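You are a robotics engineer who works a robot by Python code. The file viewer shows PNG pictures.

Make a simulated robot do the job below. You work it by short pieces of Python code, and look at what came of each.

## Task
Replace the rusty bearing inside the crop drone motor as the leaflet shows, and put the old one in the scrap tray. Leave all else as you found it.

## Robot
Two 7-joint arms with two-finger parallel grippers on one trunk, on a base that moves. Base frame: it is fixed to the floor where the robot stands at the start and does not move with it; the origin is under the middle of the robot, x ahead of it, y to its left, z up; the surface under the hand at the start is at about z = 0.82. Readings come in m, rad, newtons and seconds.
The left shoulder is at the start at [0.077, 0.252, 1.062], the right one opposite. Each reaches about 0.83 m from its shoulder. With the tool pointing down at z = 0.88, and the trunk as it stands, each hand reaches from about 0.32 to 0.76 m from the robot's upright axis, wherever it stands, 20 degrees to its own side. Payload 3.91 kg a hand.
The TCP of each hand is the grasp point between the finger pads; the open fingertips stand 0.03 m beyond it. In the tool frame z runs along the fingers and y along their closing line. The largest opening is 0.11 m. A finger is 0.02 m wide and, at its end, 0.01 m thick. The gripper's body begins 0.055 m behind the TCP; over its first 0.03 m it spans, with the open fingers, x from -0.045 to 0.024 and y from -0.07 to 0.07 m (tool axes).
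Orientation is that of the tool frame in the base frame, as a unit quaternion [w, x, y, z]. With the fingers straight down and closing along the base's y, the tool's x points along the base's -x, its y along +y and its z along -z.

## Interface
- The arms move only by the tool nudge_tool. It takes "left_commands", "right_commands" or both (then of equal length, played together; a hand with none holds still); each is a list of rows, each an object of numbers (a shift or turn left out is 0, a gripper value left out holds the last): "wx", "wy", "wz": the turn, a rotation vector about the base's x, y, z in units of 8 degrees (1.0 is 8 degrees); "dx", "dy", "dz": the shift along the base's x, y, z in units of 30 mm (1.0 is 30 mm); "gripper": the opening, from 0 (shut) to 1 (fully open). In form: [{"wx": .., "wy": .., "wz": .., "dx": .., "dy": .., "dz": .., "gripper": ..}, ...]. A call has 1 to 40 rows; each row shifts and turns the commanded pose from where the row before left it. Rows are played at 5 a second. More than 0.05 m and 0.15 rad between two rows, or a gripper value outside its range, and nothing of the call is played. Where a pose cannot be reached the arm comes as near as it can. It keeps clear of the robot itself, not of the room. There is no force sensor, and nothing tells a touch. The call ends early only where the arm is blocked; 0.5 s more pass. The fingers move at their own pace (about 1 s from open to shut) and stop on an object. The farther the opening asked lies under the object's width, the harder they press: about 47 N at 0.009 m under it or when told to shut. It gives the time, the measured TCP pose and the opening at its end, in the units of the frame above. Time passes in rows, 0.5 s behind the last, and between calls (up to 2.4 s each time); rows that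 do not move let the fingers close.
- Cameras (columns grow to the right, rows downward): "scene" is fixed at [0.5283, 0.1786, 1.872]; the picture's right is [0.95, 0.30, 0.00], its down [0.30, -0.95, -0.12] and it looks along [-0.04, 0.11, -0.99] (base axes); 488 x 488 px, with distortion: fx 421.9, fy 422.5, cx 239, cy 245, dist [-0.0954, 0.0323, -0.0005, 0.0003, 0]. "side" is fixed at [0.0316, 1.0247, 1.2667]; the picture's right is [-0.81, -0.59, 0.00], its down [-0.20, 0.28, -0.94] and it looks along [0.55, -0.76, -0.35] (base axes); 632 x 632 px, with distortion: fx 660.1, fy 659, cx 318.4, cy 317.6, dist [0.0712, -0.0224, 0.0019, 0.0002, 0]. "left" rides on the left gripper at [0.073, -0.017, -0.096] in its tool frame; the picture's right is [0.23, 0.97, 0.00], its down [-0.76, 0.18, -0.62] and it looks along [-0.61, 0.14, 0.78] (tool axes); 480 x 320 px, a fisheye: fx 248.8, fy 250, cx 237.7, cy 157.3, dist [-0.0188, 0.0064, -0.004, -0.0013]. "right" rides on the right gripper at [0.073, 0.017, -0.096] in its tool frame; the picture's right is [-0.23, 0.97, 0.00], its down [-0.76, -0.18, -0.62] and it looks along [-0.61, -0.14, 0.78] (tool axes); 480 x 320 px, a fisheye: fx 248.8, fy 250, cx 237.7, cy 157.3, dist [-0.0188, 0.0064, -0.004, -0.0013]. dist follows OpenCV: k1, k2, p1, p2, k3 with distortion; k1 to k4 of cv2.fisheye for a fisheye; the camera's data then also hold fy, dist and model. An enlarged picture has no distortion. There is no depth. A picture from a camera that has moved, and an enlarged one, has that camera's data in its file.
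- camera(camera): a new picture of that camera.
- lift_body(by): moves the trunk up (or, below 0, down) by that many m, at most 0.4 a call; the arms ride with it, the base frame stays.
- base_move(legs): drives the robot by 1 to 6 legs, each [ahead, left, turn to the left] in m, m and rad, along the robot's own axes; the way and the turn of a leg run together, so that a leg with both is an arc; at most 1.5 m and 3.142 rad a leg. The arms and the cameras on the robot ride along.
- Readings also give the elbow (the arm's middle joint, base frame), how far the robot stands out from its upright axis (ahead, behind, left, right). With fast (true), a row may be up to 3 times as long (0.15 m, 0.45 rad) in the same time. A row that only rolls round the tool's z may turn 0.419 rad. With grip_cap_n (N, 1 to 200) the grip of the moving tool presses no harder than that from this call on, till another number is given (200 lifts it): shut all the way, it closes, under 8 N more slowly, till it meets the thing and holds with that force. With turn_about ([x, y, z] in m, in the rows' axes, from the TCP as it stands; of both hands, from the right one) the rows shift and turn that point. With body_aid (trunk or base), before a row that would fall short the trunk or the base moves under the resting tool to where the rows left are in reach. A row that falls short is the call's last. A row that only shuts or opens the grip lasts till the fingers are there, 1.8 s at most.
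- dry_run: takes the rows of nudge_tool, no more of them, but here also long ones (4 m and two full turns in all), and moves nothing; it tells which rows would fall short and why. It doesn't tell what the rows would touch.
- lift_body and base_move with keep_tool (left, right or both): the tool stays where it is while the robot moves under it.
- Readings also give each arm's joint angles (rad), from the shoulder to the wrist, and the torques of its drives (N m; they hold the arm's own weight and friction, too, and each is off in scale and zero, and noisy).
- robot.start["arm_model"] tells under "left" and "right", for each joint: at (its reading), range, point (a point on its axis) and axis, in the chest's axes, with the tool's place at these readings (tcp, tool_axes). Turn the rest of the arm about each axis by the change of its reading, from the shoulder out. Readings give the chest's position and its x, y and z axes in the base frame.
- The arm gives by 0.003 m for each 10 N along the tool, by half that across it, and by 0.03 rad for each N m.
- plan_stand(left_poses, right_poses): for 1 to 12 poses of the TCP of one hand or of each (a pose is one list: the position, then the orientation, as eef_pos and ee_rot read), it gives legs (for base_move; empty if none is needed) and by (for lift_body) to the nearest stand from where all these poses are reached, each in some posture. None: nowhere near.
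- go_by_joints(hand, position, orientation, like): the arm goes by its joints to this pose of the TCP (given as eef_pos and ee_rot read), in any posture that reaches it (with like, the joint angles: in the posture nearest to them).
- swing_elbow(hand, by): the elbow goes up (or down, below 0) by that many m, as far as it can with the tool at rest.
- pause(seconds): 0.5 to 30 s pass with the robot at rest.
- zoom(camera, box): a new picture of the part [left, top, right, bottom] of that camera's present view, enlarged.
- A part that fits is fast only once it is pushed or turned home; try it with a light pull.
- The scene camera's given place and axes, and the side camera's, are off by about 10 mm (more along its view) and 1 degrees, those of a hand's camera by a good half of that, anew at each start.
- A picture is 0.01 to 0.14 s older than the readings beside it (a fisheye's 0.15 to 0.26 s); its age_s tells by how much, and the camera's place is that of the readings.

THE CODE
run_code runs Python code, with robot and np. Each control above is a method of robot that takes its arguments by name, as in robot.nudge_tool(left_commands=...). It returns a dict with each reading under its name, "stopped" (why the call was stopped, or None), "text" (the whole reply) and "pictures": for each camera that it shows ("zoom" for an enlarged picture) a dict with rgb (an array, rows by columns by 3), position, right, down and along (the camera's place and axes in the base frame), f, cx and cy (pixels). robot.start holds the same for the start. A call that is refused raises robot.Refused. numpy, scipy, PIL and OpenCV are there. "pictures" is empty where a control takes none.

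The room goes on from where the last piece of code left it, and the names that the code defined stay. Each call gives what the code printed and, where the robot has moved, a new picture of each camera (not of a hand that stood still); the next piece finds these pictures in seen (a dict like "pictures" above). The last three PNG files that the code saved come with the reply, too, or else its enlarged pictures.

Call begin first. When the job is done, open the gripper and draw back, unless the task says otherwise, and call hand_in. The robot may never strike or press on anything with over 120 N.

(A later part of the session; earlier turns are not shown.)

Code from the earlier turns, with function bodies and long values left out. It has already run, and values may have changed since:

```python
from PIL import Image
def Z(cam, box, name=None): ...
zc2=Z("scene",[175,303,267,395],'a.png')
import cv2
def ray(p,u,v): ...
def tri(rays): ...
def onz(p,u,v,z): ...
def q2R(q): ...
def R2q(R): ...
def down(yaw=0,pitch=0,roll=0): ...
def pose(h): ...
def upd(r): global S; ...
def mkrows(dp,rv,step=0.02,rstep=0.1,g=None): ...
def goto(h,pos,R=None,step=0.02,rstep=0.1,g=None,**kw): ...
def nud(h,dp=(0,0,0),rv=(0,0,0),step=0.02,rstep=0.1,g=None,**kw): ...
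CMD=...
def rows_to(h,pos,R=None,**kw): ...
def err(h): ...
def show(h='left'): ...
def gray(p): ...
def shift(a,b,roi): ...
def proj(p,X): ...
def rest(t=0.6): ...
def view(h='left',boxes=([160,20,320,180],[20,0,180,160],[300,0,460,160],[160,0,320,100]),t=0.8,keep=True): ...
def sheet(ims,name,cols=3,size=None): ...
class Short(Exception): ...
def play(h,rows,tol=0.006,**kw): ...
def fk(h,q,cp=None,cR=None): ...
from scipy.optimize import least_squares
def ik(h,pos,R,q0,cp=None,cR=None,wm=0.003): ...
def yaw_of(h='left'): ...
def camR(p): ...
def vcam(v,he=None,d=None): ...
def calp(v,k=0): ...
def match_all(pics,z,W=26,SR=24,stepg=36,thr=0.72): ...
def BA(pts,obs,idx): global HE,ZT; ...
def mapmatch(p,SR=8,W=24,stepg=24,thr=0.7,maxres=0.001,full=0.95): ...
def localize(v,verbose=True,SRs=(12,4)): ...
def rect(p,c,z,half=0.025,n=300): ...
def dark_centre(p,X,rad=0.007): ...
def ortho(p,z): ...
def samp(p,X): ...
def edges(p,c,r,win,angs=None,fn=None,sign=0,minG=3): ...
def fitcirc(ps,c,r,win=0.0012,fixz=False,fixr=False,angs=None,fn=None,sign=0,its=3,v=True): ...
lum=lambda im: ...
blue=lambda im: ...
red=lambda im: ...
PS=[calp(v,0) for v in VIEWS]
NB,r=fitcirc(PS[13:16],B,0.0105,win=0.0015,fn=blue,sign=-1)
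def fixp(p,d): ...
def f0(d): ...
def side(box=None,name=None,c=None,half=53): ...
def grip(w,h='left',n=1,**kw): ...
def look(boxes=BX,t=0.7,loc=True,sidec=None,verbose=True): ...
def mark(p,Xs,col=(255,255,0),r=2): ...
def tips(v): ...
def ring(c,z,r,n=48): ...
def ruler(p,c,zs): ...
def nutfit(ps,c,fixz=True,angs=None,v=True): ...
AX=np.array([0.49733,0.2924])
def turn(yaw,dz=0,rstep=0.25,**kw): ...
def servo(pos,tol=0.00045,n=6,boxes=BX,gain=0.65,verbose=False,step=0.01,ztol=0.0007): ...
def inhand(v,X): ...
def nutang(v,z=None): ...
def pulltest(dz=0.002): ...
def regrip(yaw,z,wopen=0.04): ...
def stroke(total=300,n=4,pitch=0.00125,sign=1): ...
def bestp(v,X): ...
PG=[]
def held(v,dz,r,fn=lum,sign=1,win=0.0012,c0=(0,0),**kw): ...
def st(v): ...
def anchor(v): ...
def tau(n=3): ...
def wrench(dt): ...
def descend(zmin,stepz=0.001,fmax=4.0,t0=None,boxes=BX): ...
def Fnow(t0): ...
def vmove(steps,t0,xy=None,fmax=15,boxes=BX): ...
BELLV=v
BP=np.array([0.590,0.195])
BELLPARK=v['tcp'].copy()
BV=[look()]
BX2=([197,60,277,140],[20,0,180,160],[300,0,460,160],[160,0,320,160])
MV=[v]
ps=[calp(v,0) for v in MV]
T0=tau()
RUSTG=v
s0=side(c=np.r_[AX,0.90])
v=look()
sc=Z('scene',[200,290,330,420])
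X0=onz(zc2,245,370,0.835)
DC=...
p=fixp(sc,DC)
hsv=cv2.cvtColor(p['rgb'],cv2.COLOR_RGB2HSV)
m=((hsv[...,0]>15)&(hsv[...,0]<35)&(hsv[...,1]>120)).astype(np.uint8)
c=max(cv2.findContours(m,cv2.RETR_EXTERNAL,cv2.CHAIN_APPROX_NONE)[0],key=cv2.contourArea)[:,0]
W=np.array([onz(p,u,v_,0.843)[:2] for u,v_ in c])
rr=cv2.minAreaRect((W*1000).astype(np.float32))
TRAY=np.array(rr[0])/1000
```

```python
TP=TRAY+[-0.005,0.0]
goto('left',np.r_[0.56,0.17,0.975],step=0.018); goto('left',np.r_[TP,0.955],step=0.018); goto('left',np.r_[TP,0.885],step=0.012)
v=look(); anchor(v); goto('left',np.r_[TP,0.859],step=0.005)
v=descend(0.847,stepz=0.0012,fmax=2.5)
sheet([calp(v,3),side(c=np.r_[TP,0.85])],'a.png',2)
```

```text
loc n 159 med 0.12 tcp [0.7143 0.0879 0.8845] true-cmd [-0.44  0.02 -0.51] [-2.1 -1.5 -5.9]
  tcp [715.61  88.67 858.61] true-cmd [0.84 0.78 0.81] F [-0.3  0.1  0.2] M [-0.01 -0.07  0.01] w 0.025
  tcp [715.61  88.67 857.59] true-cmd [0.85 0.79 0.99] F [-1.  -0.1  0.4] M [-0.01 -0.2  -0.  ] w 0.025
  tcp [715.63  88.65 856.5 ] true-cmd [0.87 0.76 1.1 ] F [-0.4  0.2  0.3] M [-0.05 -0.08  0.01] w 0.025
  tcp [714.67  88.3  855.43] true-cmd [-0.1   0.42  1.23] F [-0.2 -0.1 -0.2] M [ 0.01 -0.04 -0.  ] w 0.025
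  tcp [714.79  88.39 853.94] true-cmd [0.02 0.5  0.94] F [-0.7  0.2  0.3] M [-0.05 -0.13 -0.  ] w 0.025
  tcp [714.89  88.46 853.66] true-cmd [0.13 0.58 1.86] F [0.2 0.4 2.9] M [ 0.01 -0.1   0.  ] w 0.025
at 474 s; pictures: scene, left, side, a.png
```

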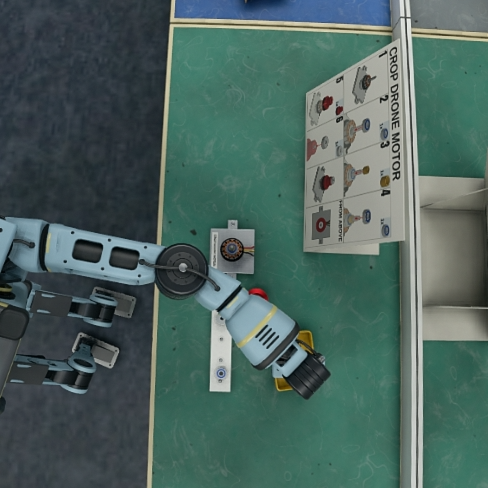

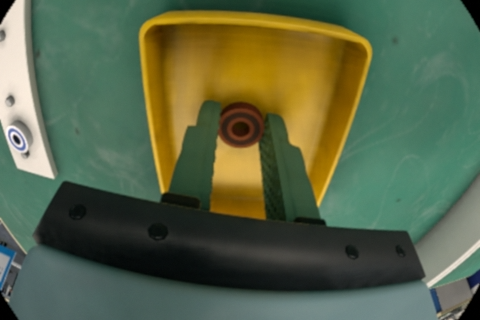

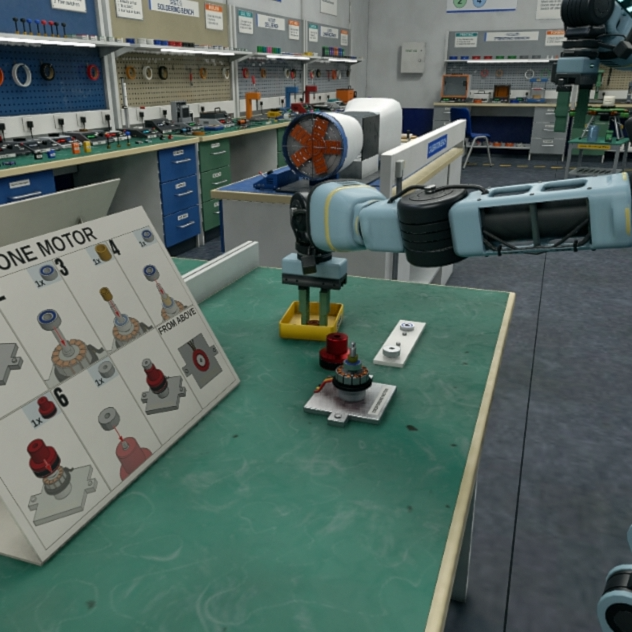

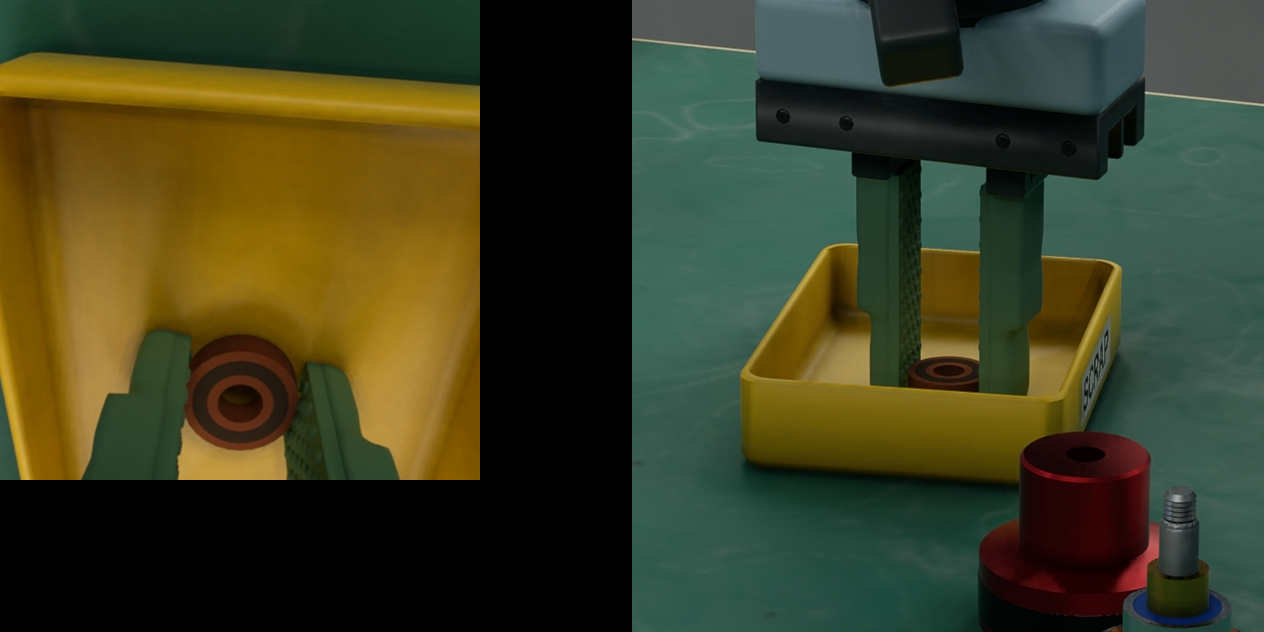

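```python
nud('left',(0,0,0.0015)); grip(0.042); rest(0.5); CMD['left'][0][2]+=0.001
goto('left',np.r_[TP,0.92],step=0.01); vt=look(loc=False)
goto('left',np.r_[NB[:2],0.92],step=0.018); v=look(); anchor(v)
v=servo(np.r_[NB[:2],0.875]); NV=v
NB2,r=fitcirc([calp(v,0)]+PS[13:16],NB,0.0105,fn=blue,sign=-1)
fitcirc([calp(v,0)],NB2,0.0105,fn=blue,sign=-1,fixz=True)
sheet([vt['pics'][3],calp(v,0),calp(v,3)],'a.png',3)
```

```text
loc n 174 med 0.14 tcp [0.5658 0.0041 0.921 ] true-cmd [0.94 0.21 1.01] [-2.   0.1 -6.5]
servo 3 err [0.01 0.06 0.1 ] rot [-2.1 -0.2 -6.4]
circ [564.99   3.92 835.02  10.58] n 288 med 0.095
circ [565.08   3.9  835.02  10.63] n 72 med 0.015
at 486 s; pictures: scene, left, side, a.png
```

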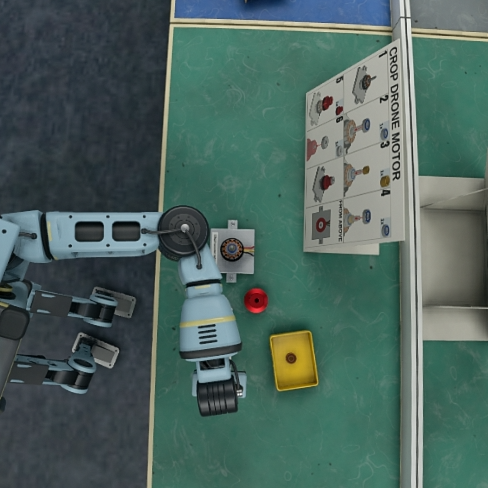

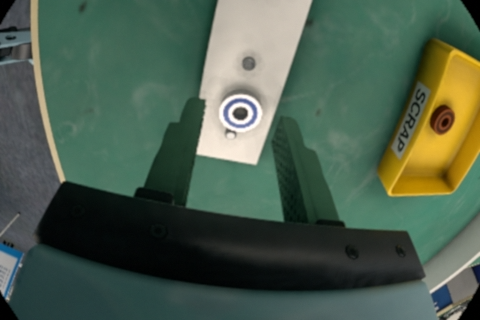

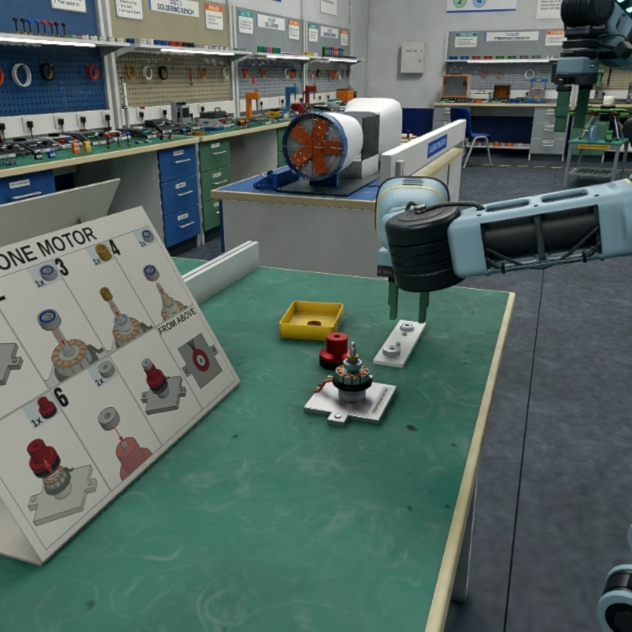

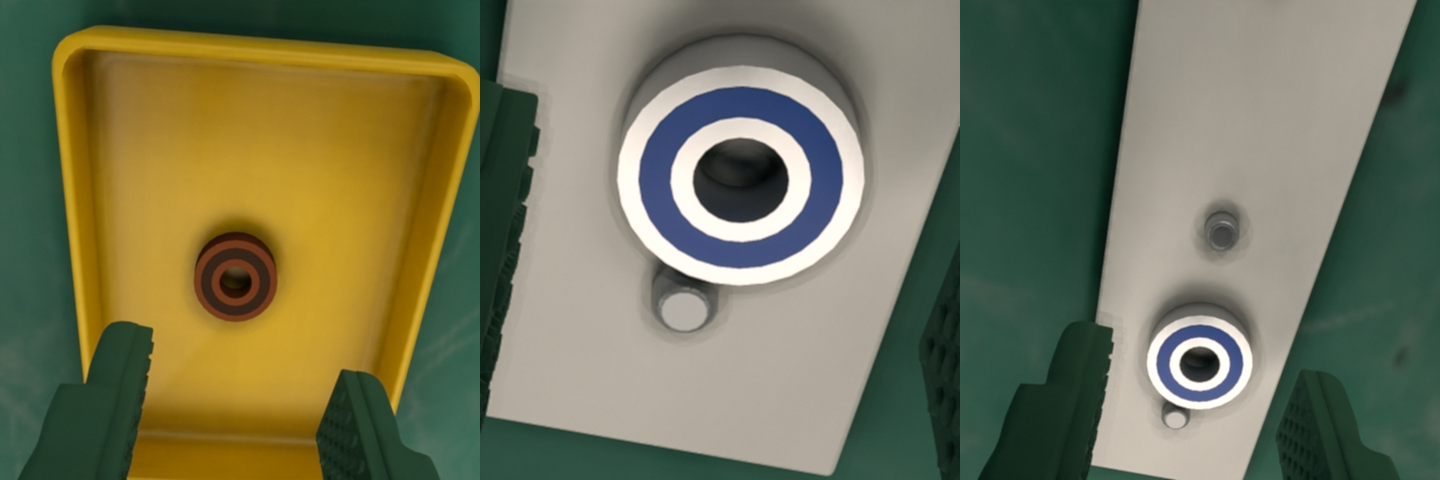

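```python
NBc=np.array([0.56505,0.0039])
v=servo(np.r_[NBc,0.8615],step=0.005)
v=servo(np.r_[NBc,0.8582],step=0.002,ztol=0.0005,n=5,tol=0.0005); T0=tau()
grip(0.0,grip_cap_n=25); v=look(); print(wrench(tau()-T0),v['w']); NEWG=v
DZB=v['tcp'][2]-0.8350; print('dz',DZB,held(v,DZB,0.0105,fn=blue,sign=-1))
nud('left',(0,0,0.012),step=0.003); nud('left',(0,0,0.03),step=0.008); v=look(sidec=np.r_[NBc,0.86]); print(held(v,DZB,0.0105,fn=blue,sign=-1),v['w'])
sheet([calp(NEWG,0),calp(v,0),v['side']],'a.png',3,480)
```

```text
servo 1 err [0.01 0.2  0.22] rot [-2.  -0.4 -6.4]
servo 0 err [0.04 0.24 0.46] rot [-1.7 -0.  -6.5]
loc n 155 med 0.13 tcp [0.5651 0.0042 0.8587] true-cmd [0.05 0.27 0.48] [-1.8 -0.5 -6.5]
[-0.2952  0.0303  0.1467 -0.0114 -0.0508  0.0228] 0.0251
dz 0.02368208234395497 (array([-0.0002,  0.0001,  0.0237]), np.float64(0.010638339862125272))
loc n 183 med 0.11 tcp [0.5641 0.0058 0.8992] true-cmd [-0.94  1.87 -0.99] [-1.8 -0.3 -6.4]
(array([-0.0002,  0.0001,  0.0237]), np.float64(0.01063079715005663)) 0.0251
at 498 s; pictures: scene, left, side, a.png
```

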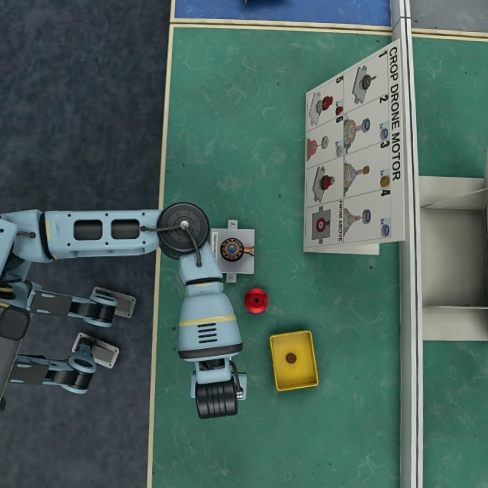

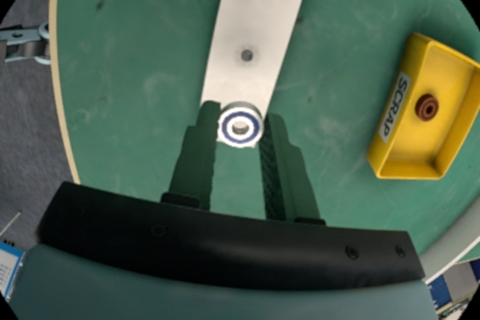

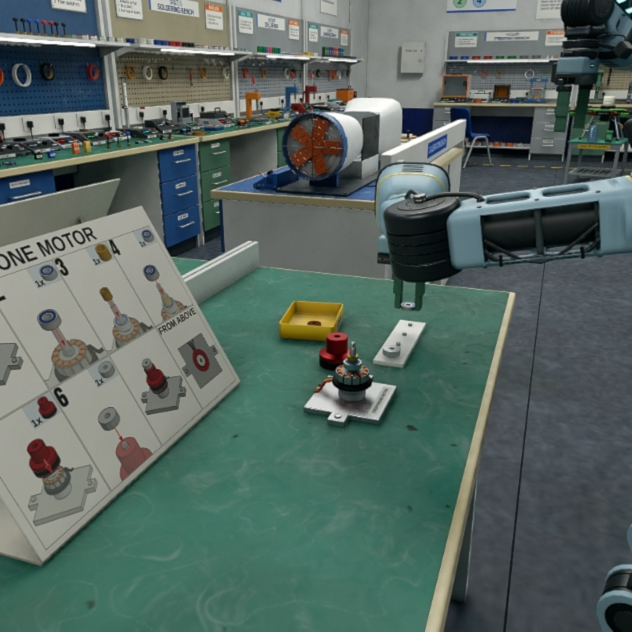

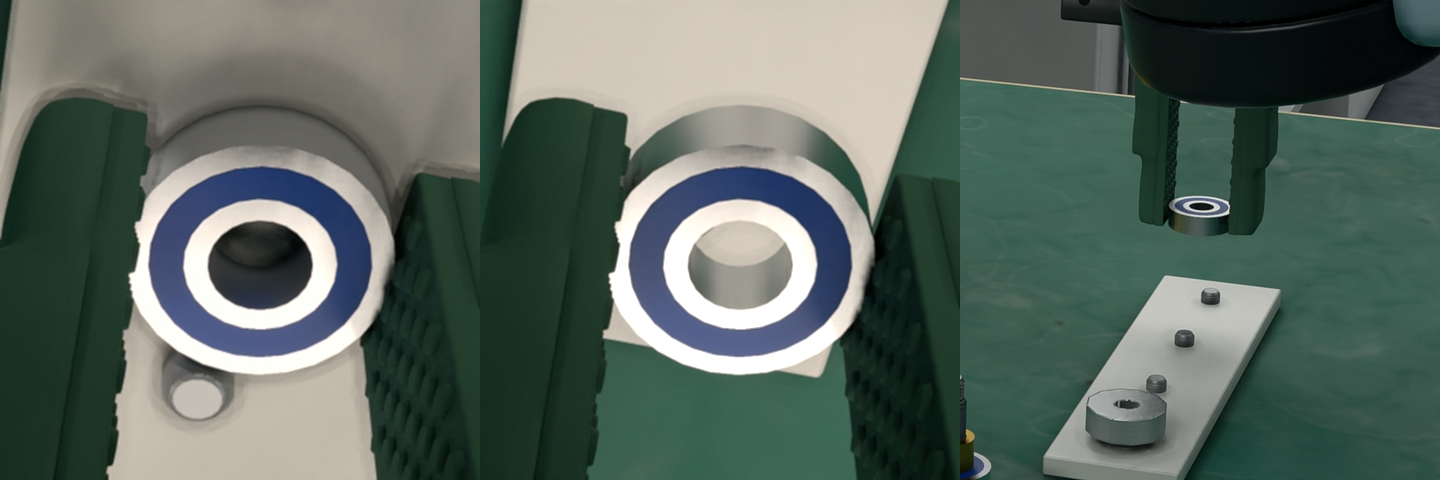

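```python
AX=np.array([0.4974,0.2924])
goto('left',np.r_[NBc,0.975],step=0.018); goto('left',np.r_[AX,0.975],step=0.018)
v=look(); anchor(v); h,r=held(v,DZB,0.0105,fn=blue,sign=-1); print(h,r)
XY=AX-v['Rtrue'].apply(h+[0,0,0.006])[:2]; print(XY)
v=servo(np.r_[XY,0.949],step=0.006); T0=tau(); s0=side(c=np.r_[AX,0.91])
v=vmove([-0.003,-0.003,-0.003],T0,XY,fmax=4)
sheet([s0,side(c=np.r_[AX,0.91])],'a.png',2); sheet([calp(v,0)],'b.png',1)
```

```text
loc n 166 med 0.07 tcp [0.4952 0.2933 0.9733] true-cmd [-2.15  0.9  -1.68] [-2.2 -0.7 -6.1]
[-0.0002  0.0001  0.0237] 0.010637811110236086
[0.4973 0.2926]
servo 2 err [ 0.19 -0.31 -0.1 ] rot [-1.9 -0.8 -6.2]
  tcp [497.65 292.35 945.81] true-cmd [ 0.38 -0.3  -0.19] F [ 0.8  0.1 -0.3] M [ 0.01  0.13 -0.  ] w 0.0251
  tcp [497.63 292.36 942.07] true-cmd [ 0.36 -0.28 -0.93] F [ 0.7  0.  -0.4] M [-0.01  0.14  0.04] w 0.0251
  tcp [497.6  292.46 939.34] true-cmd [ 0.33 -0.19 -0.66] F [ 0.7 -0.1  0. ] M [0.03 0.13 0.  ] w 0.0251
at 515 s; pictures: scene, left, side, a.png, b.png
```

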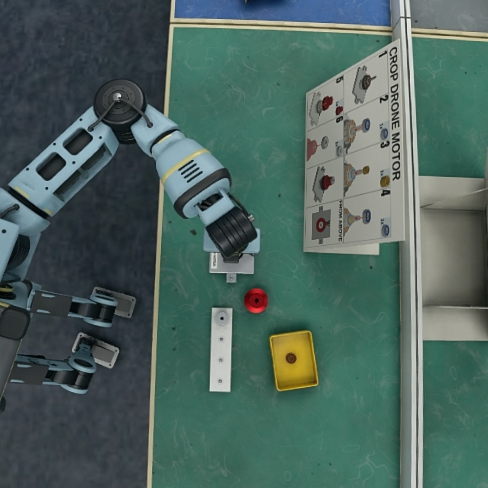

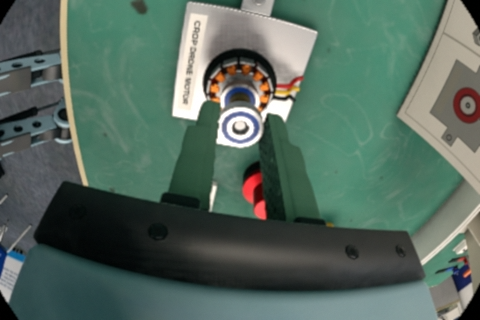

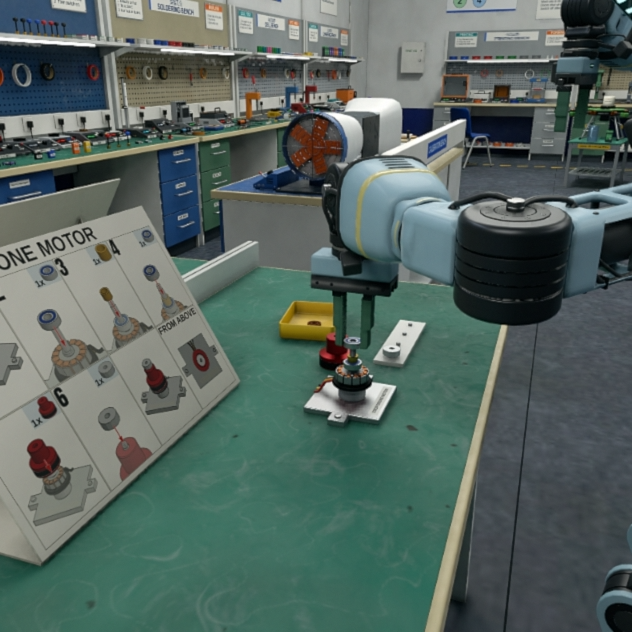

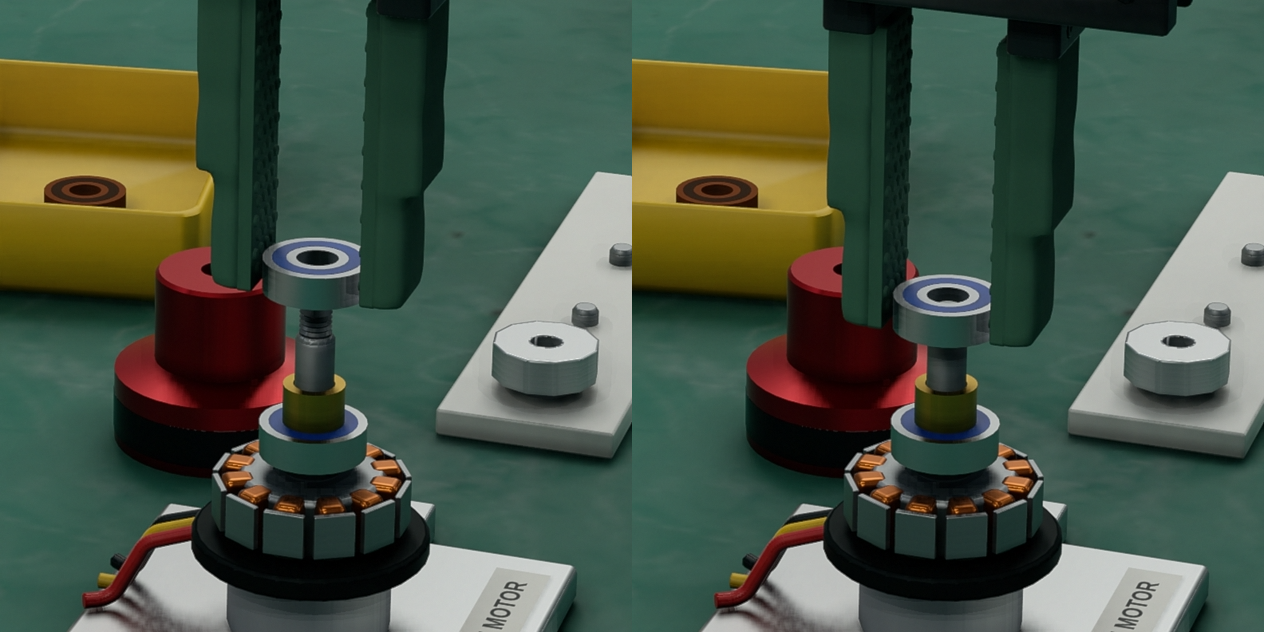

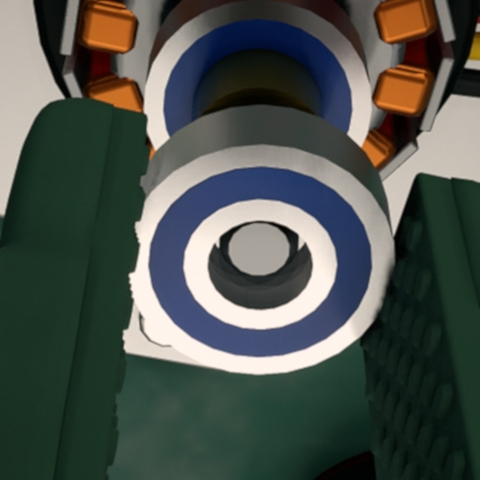

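```python
v=vmove([-0.002]*6+[-0.001]*4,T0,XY,fmax=5)
print(held(v,DZB,0.0105,fn=blue,sign=-1),'top z',v['tcp'][2]-DZB)
sheet([calp(v,0),side(c=np.r_[AX,0.90])],'a.png',2)
```

```text
tcp [497.6  292.57 937.29] true-cmd [ 0.33 -0.08 -0.71] F [ 1.4  0.  -0.1] M [0.   0.26 0.03] w 0.0251
  tcp [496.93 292.35 935.88] true-cmd [-0.34 -0.29 -0.12] F [2.2 0.7 0.5] M [0.03 0.15 0.03] w 0.0251
  tcp [497.8  292.71 934.26] true-cmd [0.53 0.06 0.26] F [0.2 0.1 0. ] M [0.01 0.15 0.01] w 0.0251
  tcp [496.9  292.92 932.48] true-cmd [-0.37  0.27  0.48] F [ 1.6 -0.7  0.3] M [-0.06 -0.    0.03] w 0.0251
  tcp [497.42 293.11 930.03] true-cmd [0.15 0.47 0.03] F [ 1.3  0.  -0.5] M [-0.02  0.23 -0.  ] w 0.0251
  tcp [497.6  292.25 927.97] true-cmd [ 0.34 -0.4  -0.03] F [ 1.   0.1 -0.3] M [0.11 0.22 0.  ] w 0.0251
  tcp [497.59 292.28 926.9 ] true-cmd [ 0.32 -0.36 -0.1 ] F [ 1.7 -0.  -0.5] M [0.03 0.3  0.03] w 0.0251
  tcp [497.7  293.05 926.1 ] true-cmd [0.43 0.4  0.1 ] F [-0.7 -1.8  0.5] M [-0.2   0.36  0.  ] w 0.0251
  tcp [497.63 293.   925.04] true-cmd [0.36 0.35 0.04] F [ 0.7 -0.4  0. ] M [0.02 0.15 0.05] w 0.0251
  tcp [497.62 292.97 924.81] true-cmd [0.35 0.32 0.81] F [ 1.7 -0.   2.3] M [0.06 0.25 0.03] w 0.0251
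(array([-0.0002,  0.0001,  0.0237]), np.float64(0.010639785501765931)) top z 0.9011312488724113
at 530 s; pictures: scene, left, side, a.png
```

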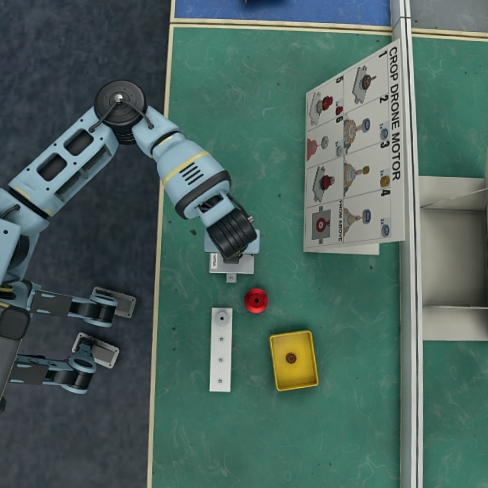

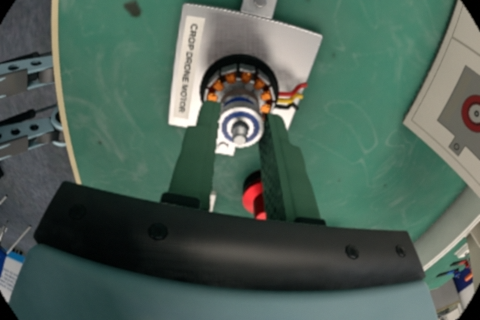

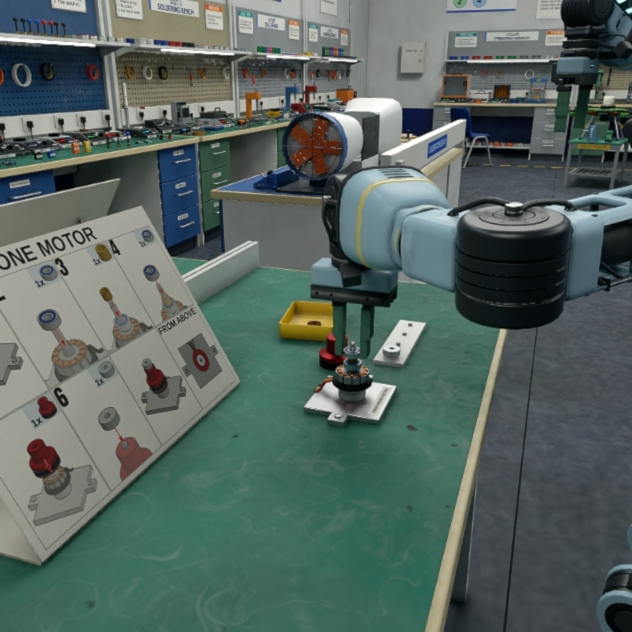

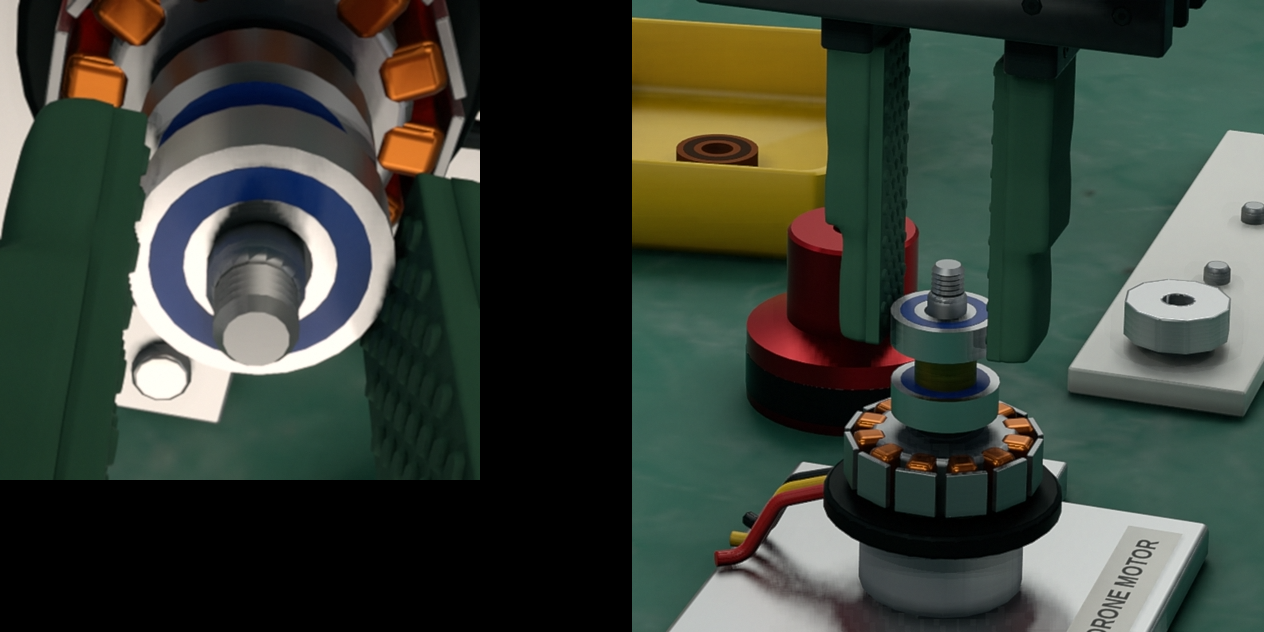

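```python
v=vmove([-0.0015],T0,None)
nud('left',(0,0,0.002)); grip(0.044); rest(0.5)
goto('left',np.r_[AX,0.975],step=0.008); v=look(BX2); anchor(v)
fitcirc([calp(v,0)],np.r_[AX,0.9012],0.0105,fn=blue,sign=-1,fixz=True)
s1=side(c=np.r_[AX,0.90])
goto('left',np.r_[BELLPARK[:2],0.965],step=0.018,g=0.058/0.11); goto('left',np.r_[BELLPARK[:2],0.915],step=0.012); v=look(); anchor(v)
BZ=0.9045-(0.913-BELLPARK[2])
bc,r=fitcirc([calp(v,0),calp(BV[0],3)],np.r_[BELLPARK[:2],BZ],0.0055,fn=lambda im:im[...,0],sign=1,fixz=True)
bc2,r=fitcirc([calp(v,0),s1],np.r_[BELLPARK[:2],BZ],0.0055,fn=lambda im:im[...,0],sign=1)
sheet([s1,calp(v,0)],'a.png',2)
```

```text
tcp [497.56 292.96 924.78] true-cmd [0.29 0.31 2.28] F [1.2 0.1 4.8] M [0.05 0.25 0.04] w 0.0251
loc n 140 med 0.08 tcp [0.4964 0.2933 0.9754] true-cmd [-1.    0.92  0.41] [-2.4  0.1 -6.3]
circ [497.67 292.81 901.2   10.62] n 72 med 0.017
loc n 248 med 0.1 tcp [0.5911 0.1949 0.9156] true-cmd [0.4  0.07 0.57] [-1.7 -0.4 -6.7]
circ [590.9  194.76 867.83   5.52] n 144 med 0.039
circ [590.82 194.87 868.11   5.53] n 144 med 0.026
at 540 s; pictures: scene, left, side, a.png
```

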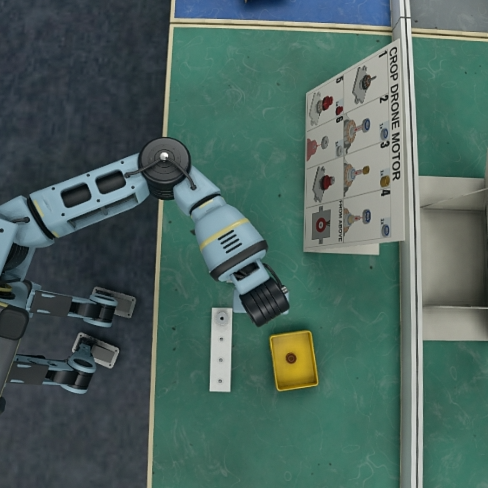

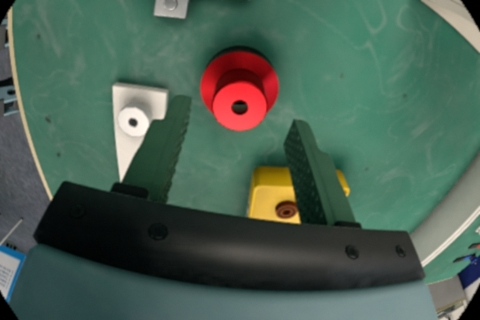

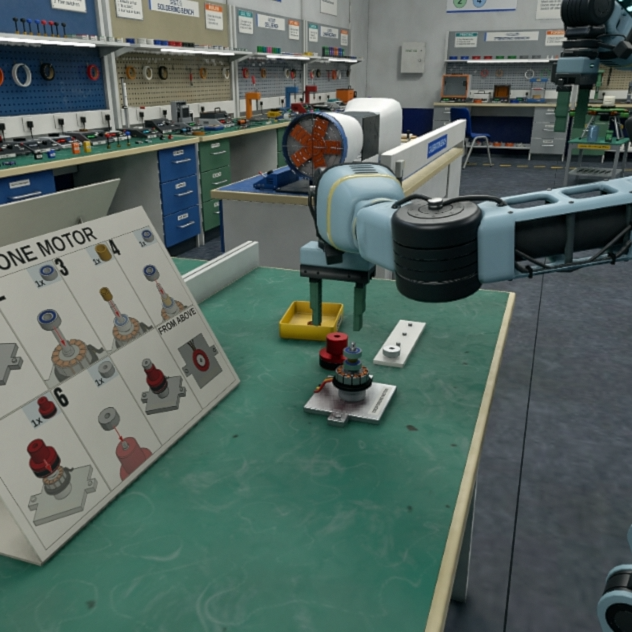

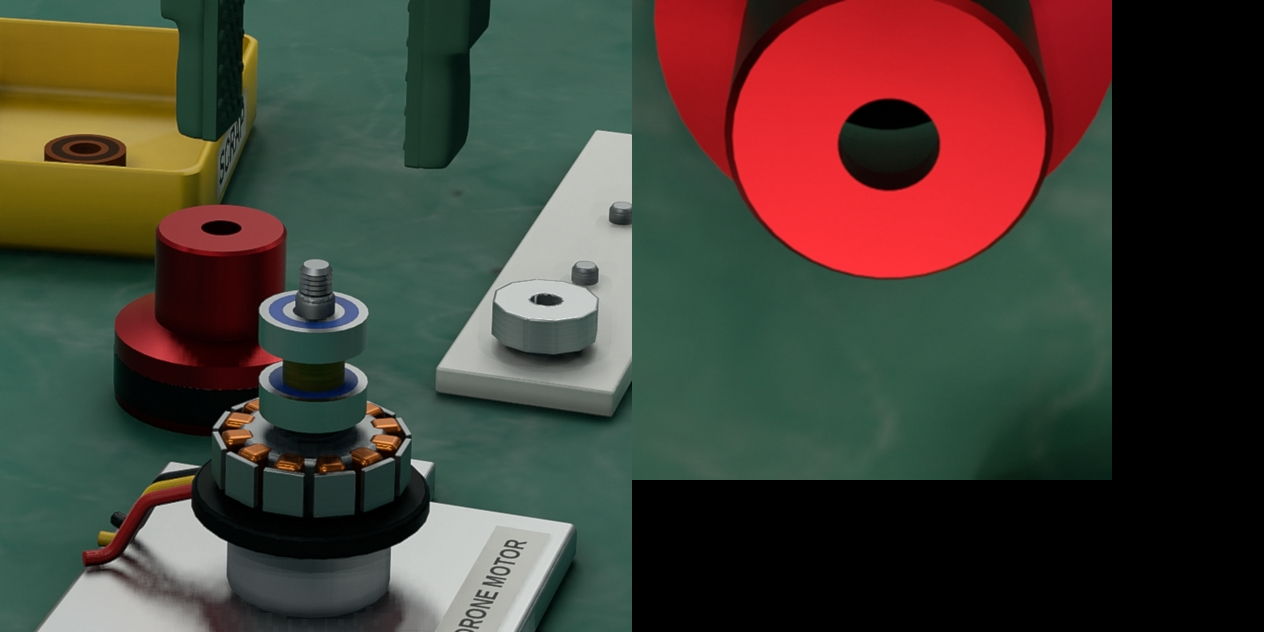

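```python
BC=np.array([0.59085,0.19483])
v=servo(np.r_[BC,0.8765],step=0.006)
grip(0.0,grip_cap_n=35); v=look(); BELLG2=v; DZL=v['tcp'][2]-0.8681
def bellheld(v):
    c=v['tcp']+v['Rtrue'].apply([0,0,DZL]); c,r=fitcirc([calp(v,0)],c,0.0055,fixz=True,fn=lambda im:im[...,0],sign=1,v=False); return np.round(inhand(v,c)*1000,2),round(r*1000,2)
print(DZL,bellheld(v),'first grip',bellheld(BELLV),v['w'])
nud('left',(0,0,0.01),step=0.003); goto('left',np.r_[BC,0.995],step=0.015); goto('left',np.r_[AX,0.995],step=0.015)
v=look(); anchor(v); h,r=bellheld(v); print(h,r)
XY=AX-v['Rtrue'].apply(h/1000+[0,0,0.02])[:2]; print(XY)
v=servo(np.r_[XY,0.976],step=0.006); s0=side(c=np.r_[AX,0.91])
v=servo(np.r_[XY,0.945],step=0.004); T0=tau()
sheet([s0,side(c=np.r_[AX,0.91])],'a.png',2)
```

```text
servo 5 err [-0.14  0.57  0.17] rot [-1.8 -0.7 -6.6]
loc n 241 med 0.11 tcp [0.5908 0.1955 0.8766] true-cmd [-0.08  0.63  0.1 ] [-1.5 -0.7 -6.5]
0.008501954176004856 (array([-0.56,  0.1 ,  8.5 ]), np.float64(5.55)) first grip (array([-0.36,  0.16,  8.5 ]), np.float64(5.58)) 0.0354
loc n 149 med 0.07 tcp [0.498  0.293  0.9953] true-cmd [0.58 0.58 0.33] [-2.  -1.1 -5.9]
[-0.56  0.1   8.5 ] 5.56
[0.4971 0.293 ]
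servo 3 err [ 0.37  0.24 -0.38] rot [-2.2 -0.8 -6. ]
servo 1 err [0.37 0.04 0.21] rot [-2.  -0.1 -6.4]
at 567 s; pictures: scene, left, side, a.png
```

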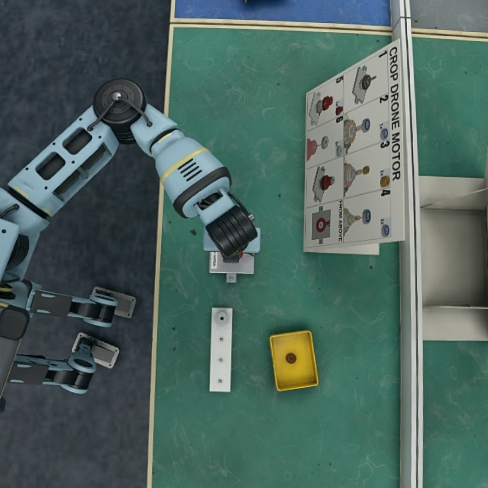

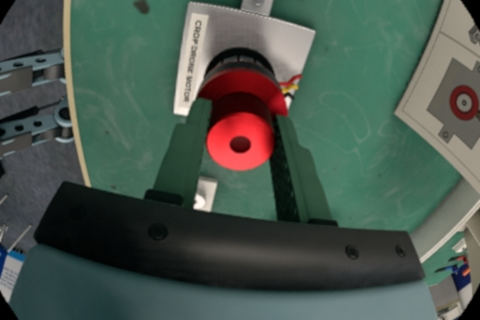

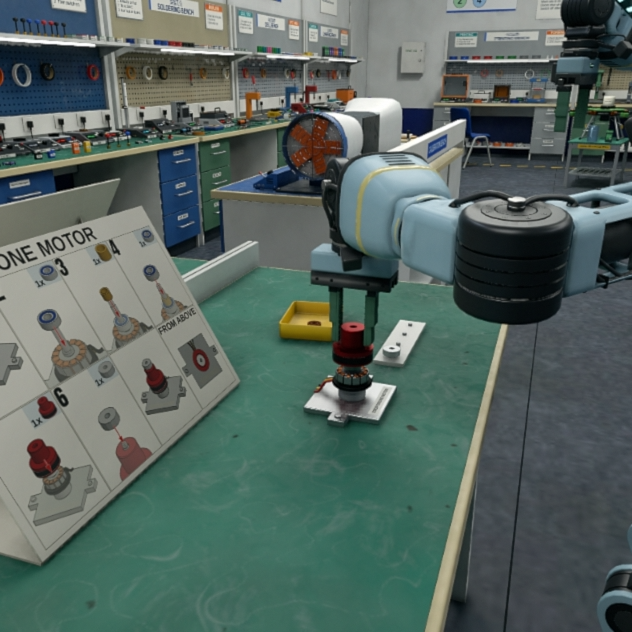

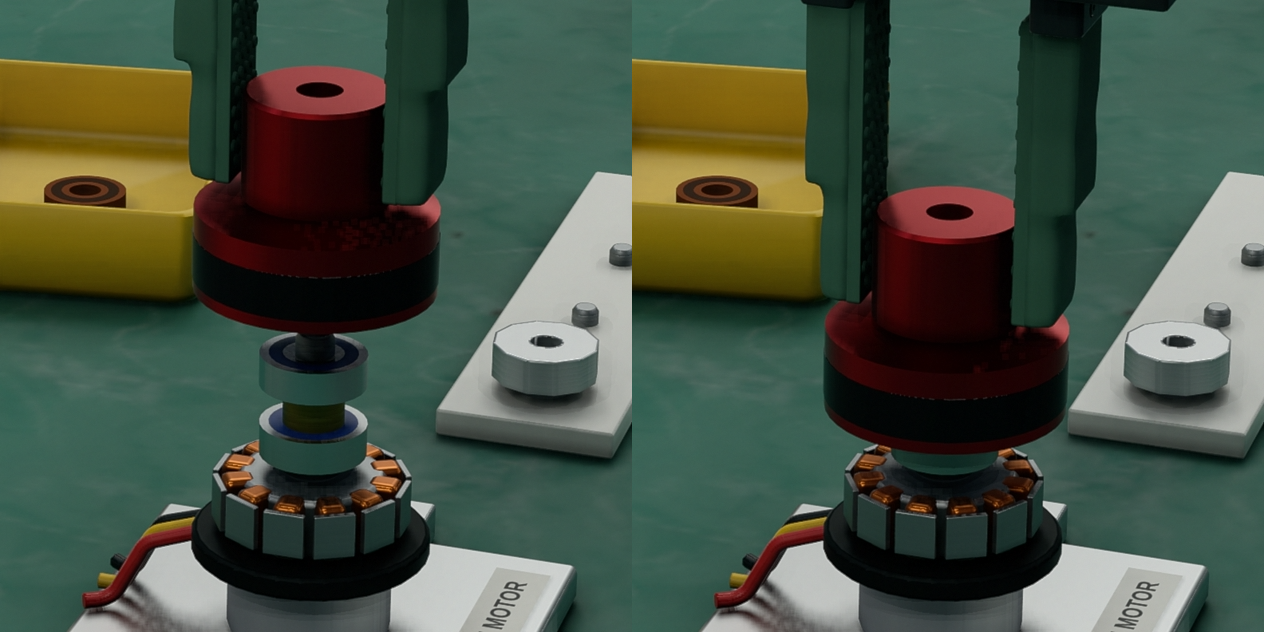

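```python
v=vmove([-0.002]*15+[-0.001]*5,T0,XY,fmax=5)
print(bellheld(v),'top z',v['tcp'][2]-DZL)
sheet([calp(v,0),side(c=np.r_[AX,0.89])],'a.png',2)
```

```text
tcp [497.56 293.11 943.25] true-cmd [0.44 0.14 0.25] F [-0.2  0.6 -0.2] M [-0.09  0.01  0.01] w 0.0354
  tcp [497.58 293.55 941.22] true-cmd [0.46 0.58 0.22] F [ 0.1  0.4 -0.5] M [-0.07  0.02 -0.02] w 0.0354
  tcp [497.64 293.44 939.13] true-cmd [0.53 0.47 0.13] F [ 0.4  0.2 -0.3] M [-0.03  0.06 -0.01] w 0.0354
  tcp [497.19 292.48 936.1 ] true-cmd [ 0.07 -0.49 -0.9 ] F [ 0.2 -0.  -0.2] M [ 0.02  0.02 -0.04] w 0.0354
  tcp [496.97 293.5  935.92] true-cmd [-0.15  0.53  0.92] F [ 0.3 -0.3 -0. ] M [0.03 0.05 0.  ] w 0.0354
  tcp [497.19 292.58 933.14] true-cmd [ 0.08 -0.39  0.14] F [ 0.9  0.2 -0.2] M [-0.07  0.17 -0.01] w 0.0354
  tcp [496.4  292.22 931.07] true-cmd [-0.72 -0.75  0.07] F [ 0.5  0.4 -0.3] M [-0.07  0.09  0.01] w 0.0354
  tcp [496.21 293.47 929.16] true-cmd [-0.91  0.51  0.16] F [ 1.7 -0.4 -0. ] M [ 0.04  0.21 -0.01] w 0.0354
  tcp [497.49 293.09 927.5 ] true-cmd [0.37 0.13 0.5 ] F [ 1.   0.4 -0.1] M [-0.08  0.2  -0.01] w 0.0354
  tcp [497.47 293.23 925.4 ] true-cmd [0.35 0.27 0.4 ] F [1.2 0.4 0. ] M [-0.02  0.21 -0.  ] w 0.0354
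  tcp [496.5  292.87 923.29] true-cmd [-0.62 -0.1   0.29] F [ 1.   0.  -0.2] M [ 0.02  0.18 -0.04] w 0.0354
  tcp [497.53 292.31 921.18] true-cmd [ 0.42 -0.66  0.18] F [ 1.3 -0.1 -0.3] M [0.03 0.23 0.01] w 0.0354
  tcp [497.25 293.62 919.05] true-cmd [0.14 0.66 0.05] F [ 1.4 -0.6 -0.2] M [-0.04  0.26  0.  ] w 0.0354
  tcp [497.76 292.36 916.57] true-cmd [ 0.64 -0.61 -0.43] F [ 1.3  0.  -0. ] M [-0.01  0.24 -0.02] w 0.0354
  tcp [497.52 293.39 915.01] true-cmd [0.41 0.42 0.01] F [ 1.1 -0.1  0.1] M [ 0.02  0.18 -0.  ] w 0.0354
  tcp [497.53 293.31 914.98] true-cmd [0.41 0.34 0.98] F [ 1.5  0.1 -0.3] M [-0.01  0.26  0.01] w 0.0354
  tcp [497.19 292.66 913.32] true-cmd [ 0.07 -0.31  0.32] F [ 1.2 -0.   0.6] M [-0.05  0.26 -0.  ] w 0.0354
  tcp [497.17 292.69 913.29] true-cmd [ 0.06 -0.28  1.29] F [1.7 0.2 3.2] M [0.01 0.31 0.01] w 0.0354
  tcp [497.16 292.64 913.27] true-cmd [ 0.04 -0.32  2.27] F [1.4 0.3 5.9] M [0.01 0.33 0.  ] w 0.0354
force limit
(array([-0.57,  0.1 ,  8.5 ]), np.float64(5.56)) top z 0.9047653344384384
at 598 s; pictures: scene, left, side, a.png
```

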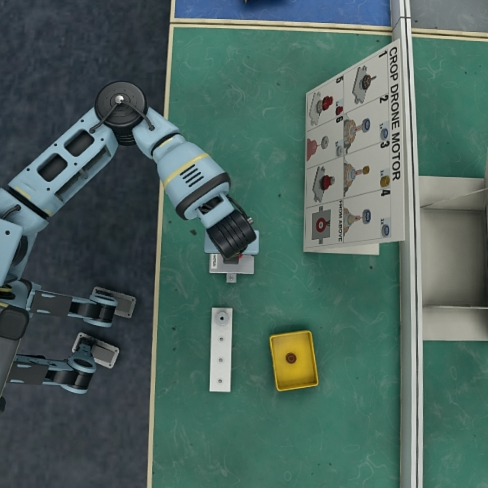

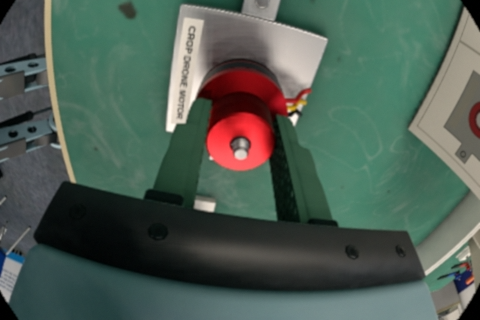

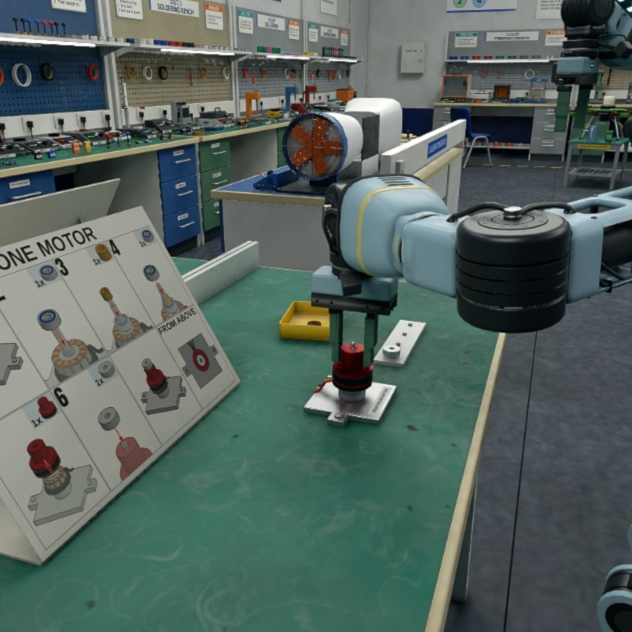

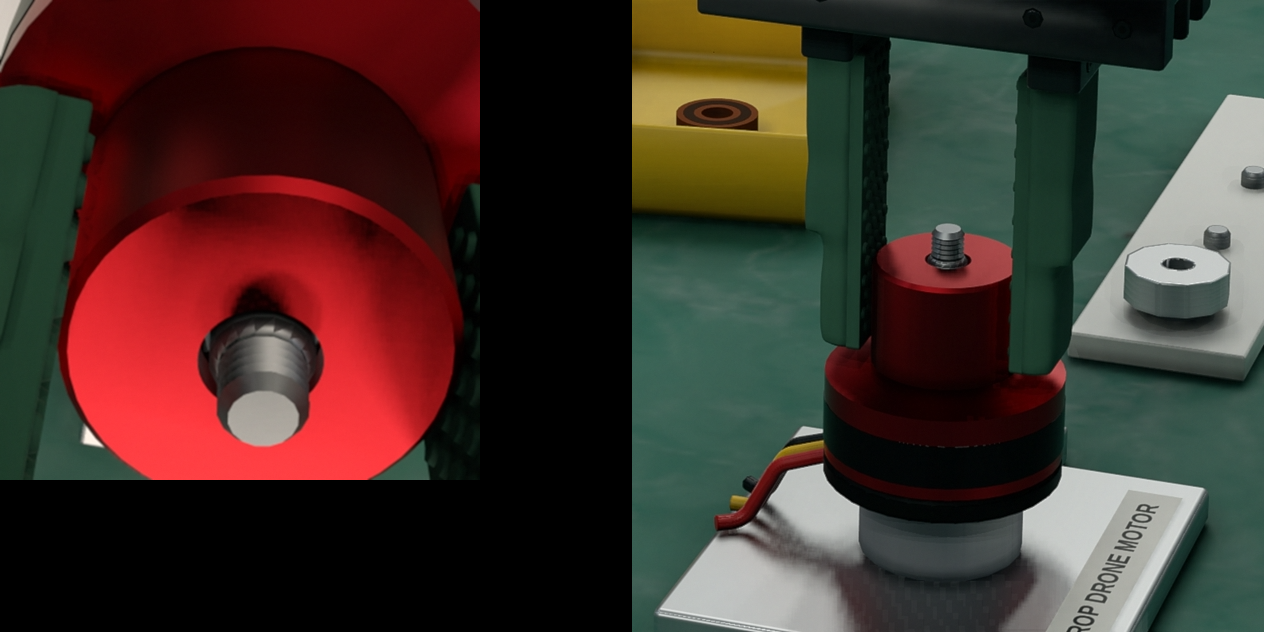

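```python
nud('left',(0,0,0.002)); grip(0.058); rest(0.5)
goto('left',np.r_[AX,0.975],step=0.008); goto('left',np.r_[PG[0][:2],0.975],step=0.018,g=0.046/0.11); goto('left',np.r_[PG[0][:2],0.885],step=0.012)
v=look(); anchor(v)
nc,a=nutfit([calp(v,0)],np.r_[0.5258,0.1285,0.8404]); nc2,r=fitcirc([calp(v,0)],nc,0.0043,fixz=True,fn=lum,sign=1)
v=servo(np.r_[nc[:2],0.863],step=0.005); v=servo(np.r_[nc[:2],0.8585],step=0.002,tol=0.0005)
grip(0.0,grip_cap_n=45); v=look(); NG=v; DZN=v['tcp'][2]-0.8404
def nutheld(v):
    y=np.degrees(np.arctan2(*v['Rtrue'].apply([1,0,0])[1::-1])); c=v['tcp']+v['Rtrue'].apply([0,0,DZN])
    c,a=nutfit([calp(v,0)],c,angs=np.r_[y+np.arange(-50,50,1.5),y+180+np.arange(-50,50,1.5)],v=False)
    return np.round(inhand(v,c)*1000,2),round((a-y+15)%30-15,1)
print(DZN,nutheld(v),held(v,DZN,0.0043),v['w'])
nud('left',(0,0,0.01),step=0.002); goto('left',np.r_[nc[:2],0.975],step=0.015); goto('left',np.r_[AX,0.975],step=0.018)
turn(121.7); v=look(); anchor(v); print(nutheld(v),held(v,DZN,0.0043),v['w'])
sheet([calp(NG,0),calp(v,0),side(c=np.r_[AX,0.92])],'a.png',3,480)
```

```text
loc n 183 med 0.11 tcp [0.5249 0.1272 0.8861] true-cmd [-0.66 -1.46  1.07] [-2.9 -0.4 -6.3]
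nut [525.86 128.43 840.4   13.94] flat angle -4.64 med 0.021
circ [525.57 128.6  840.4    4.64] n 72 med 0.216
servo 3 err [0.26 0.33 0.44] rot [-2.6  0.  -6.4]
servo 2 err [-0.42 -0.27 -0.19] rot [-2.7 -0.1 -6.3]
loc n 189 med 0.12 tcp [0.5255 0.1282 0.8583] true-cmd [-0.4  -0.24 -0.25] [-2.6  0.  -6.1]
0.017850865033032903 (array([ 0.27,  0.15, 17.85]), np.float64(9.6)) (array([-0.0001, -0.0001,  0.0179]), np.float64(0.004687054611804975)) 0.0259
loc n 188 med 0.07 tcp [0.4975 0.2942 0.9746] true-cmd [ 0.1   1.75 -0.37] [-0.6  1.4 -6.7]
(array([ 0.52,  0.03, 17.85]), np.float64(9.8)) (array([ 0.0005, -0.0001,  0.0179]), np.float64(0.004683418827221127)) 0.0259
at 627 s; pictures: scene, left, side, a.png
```

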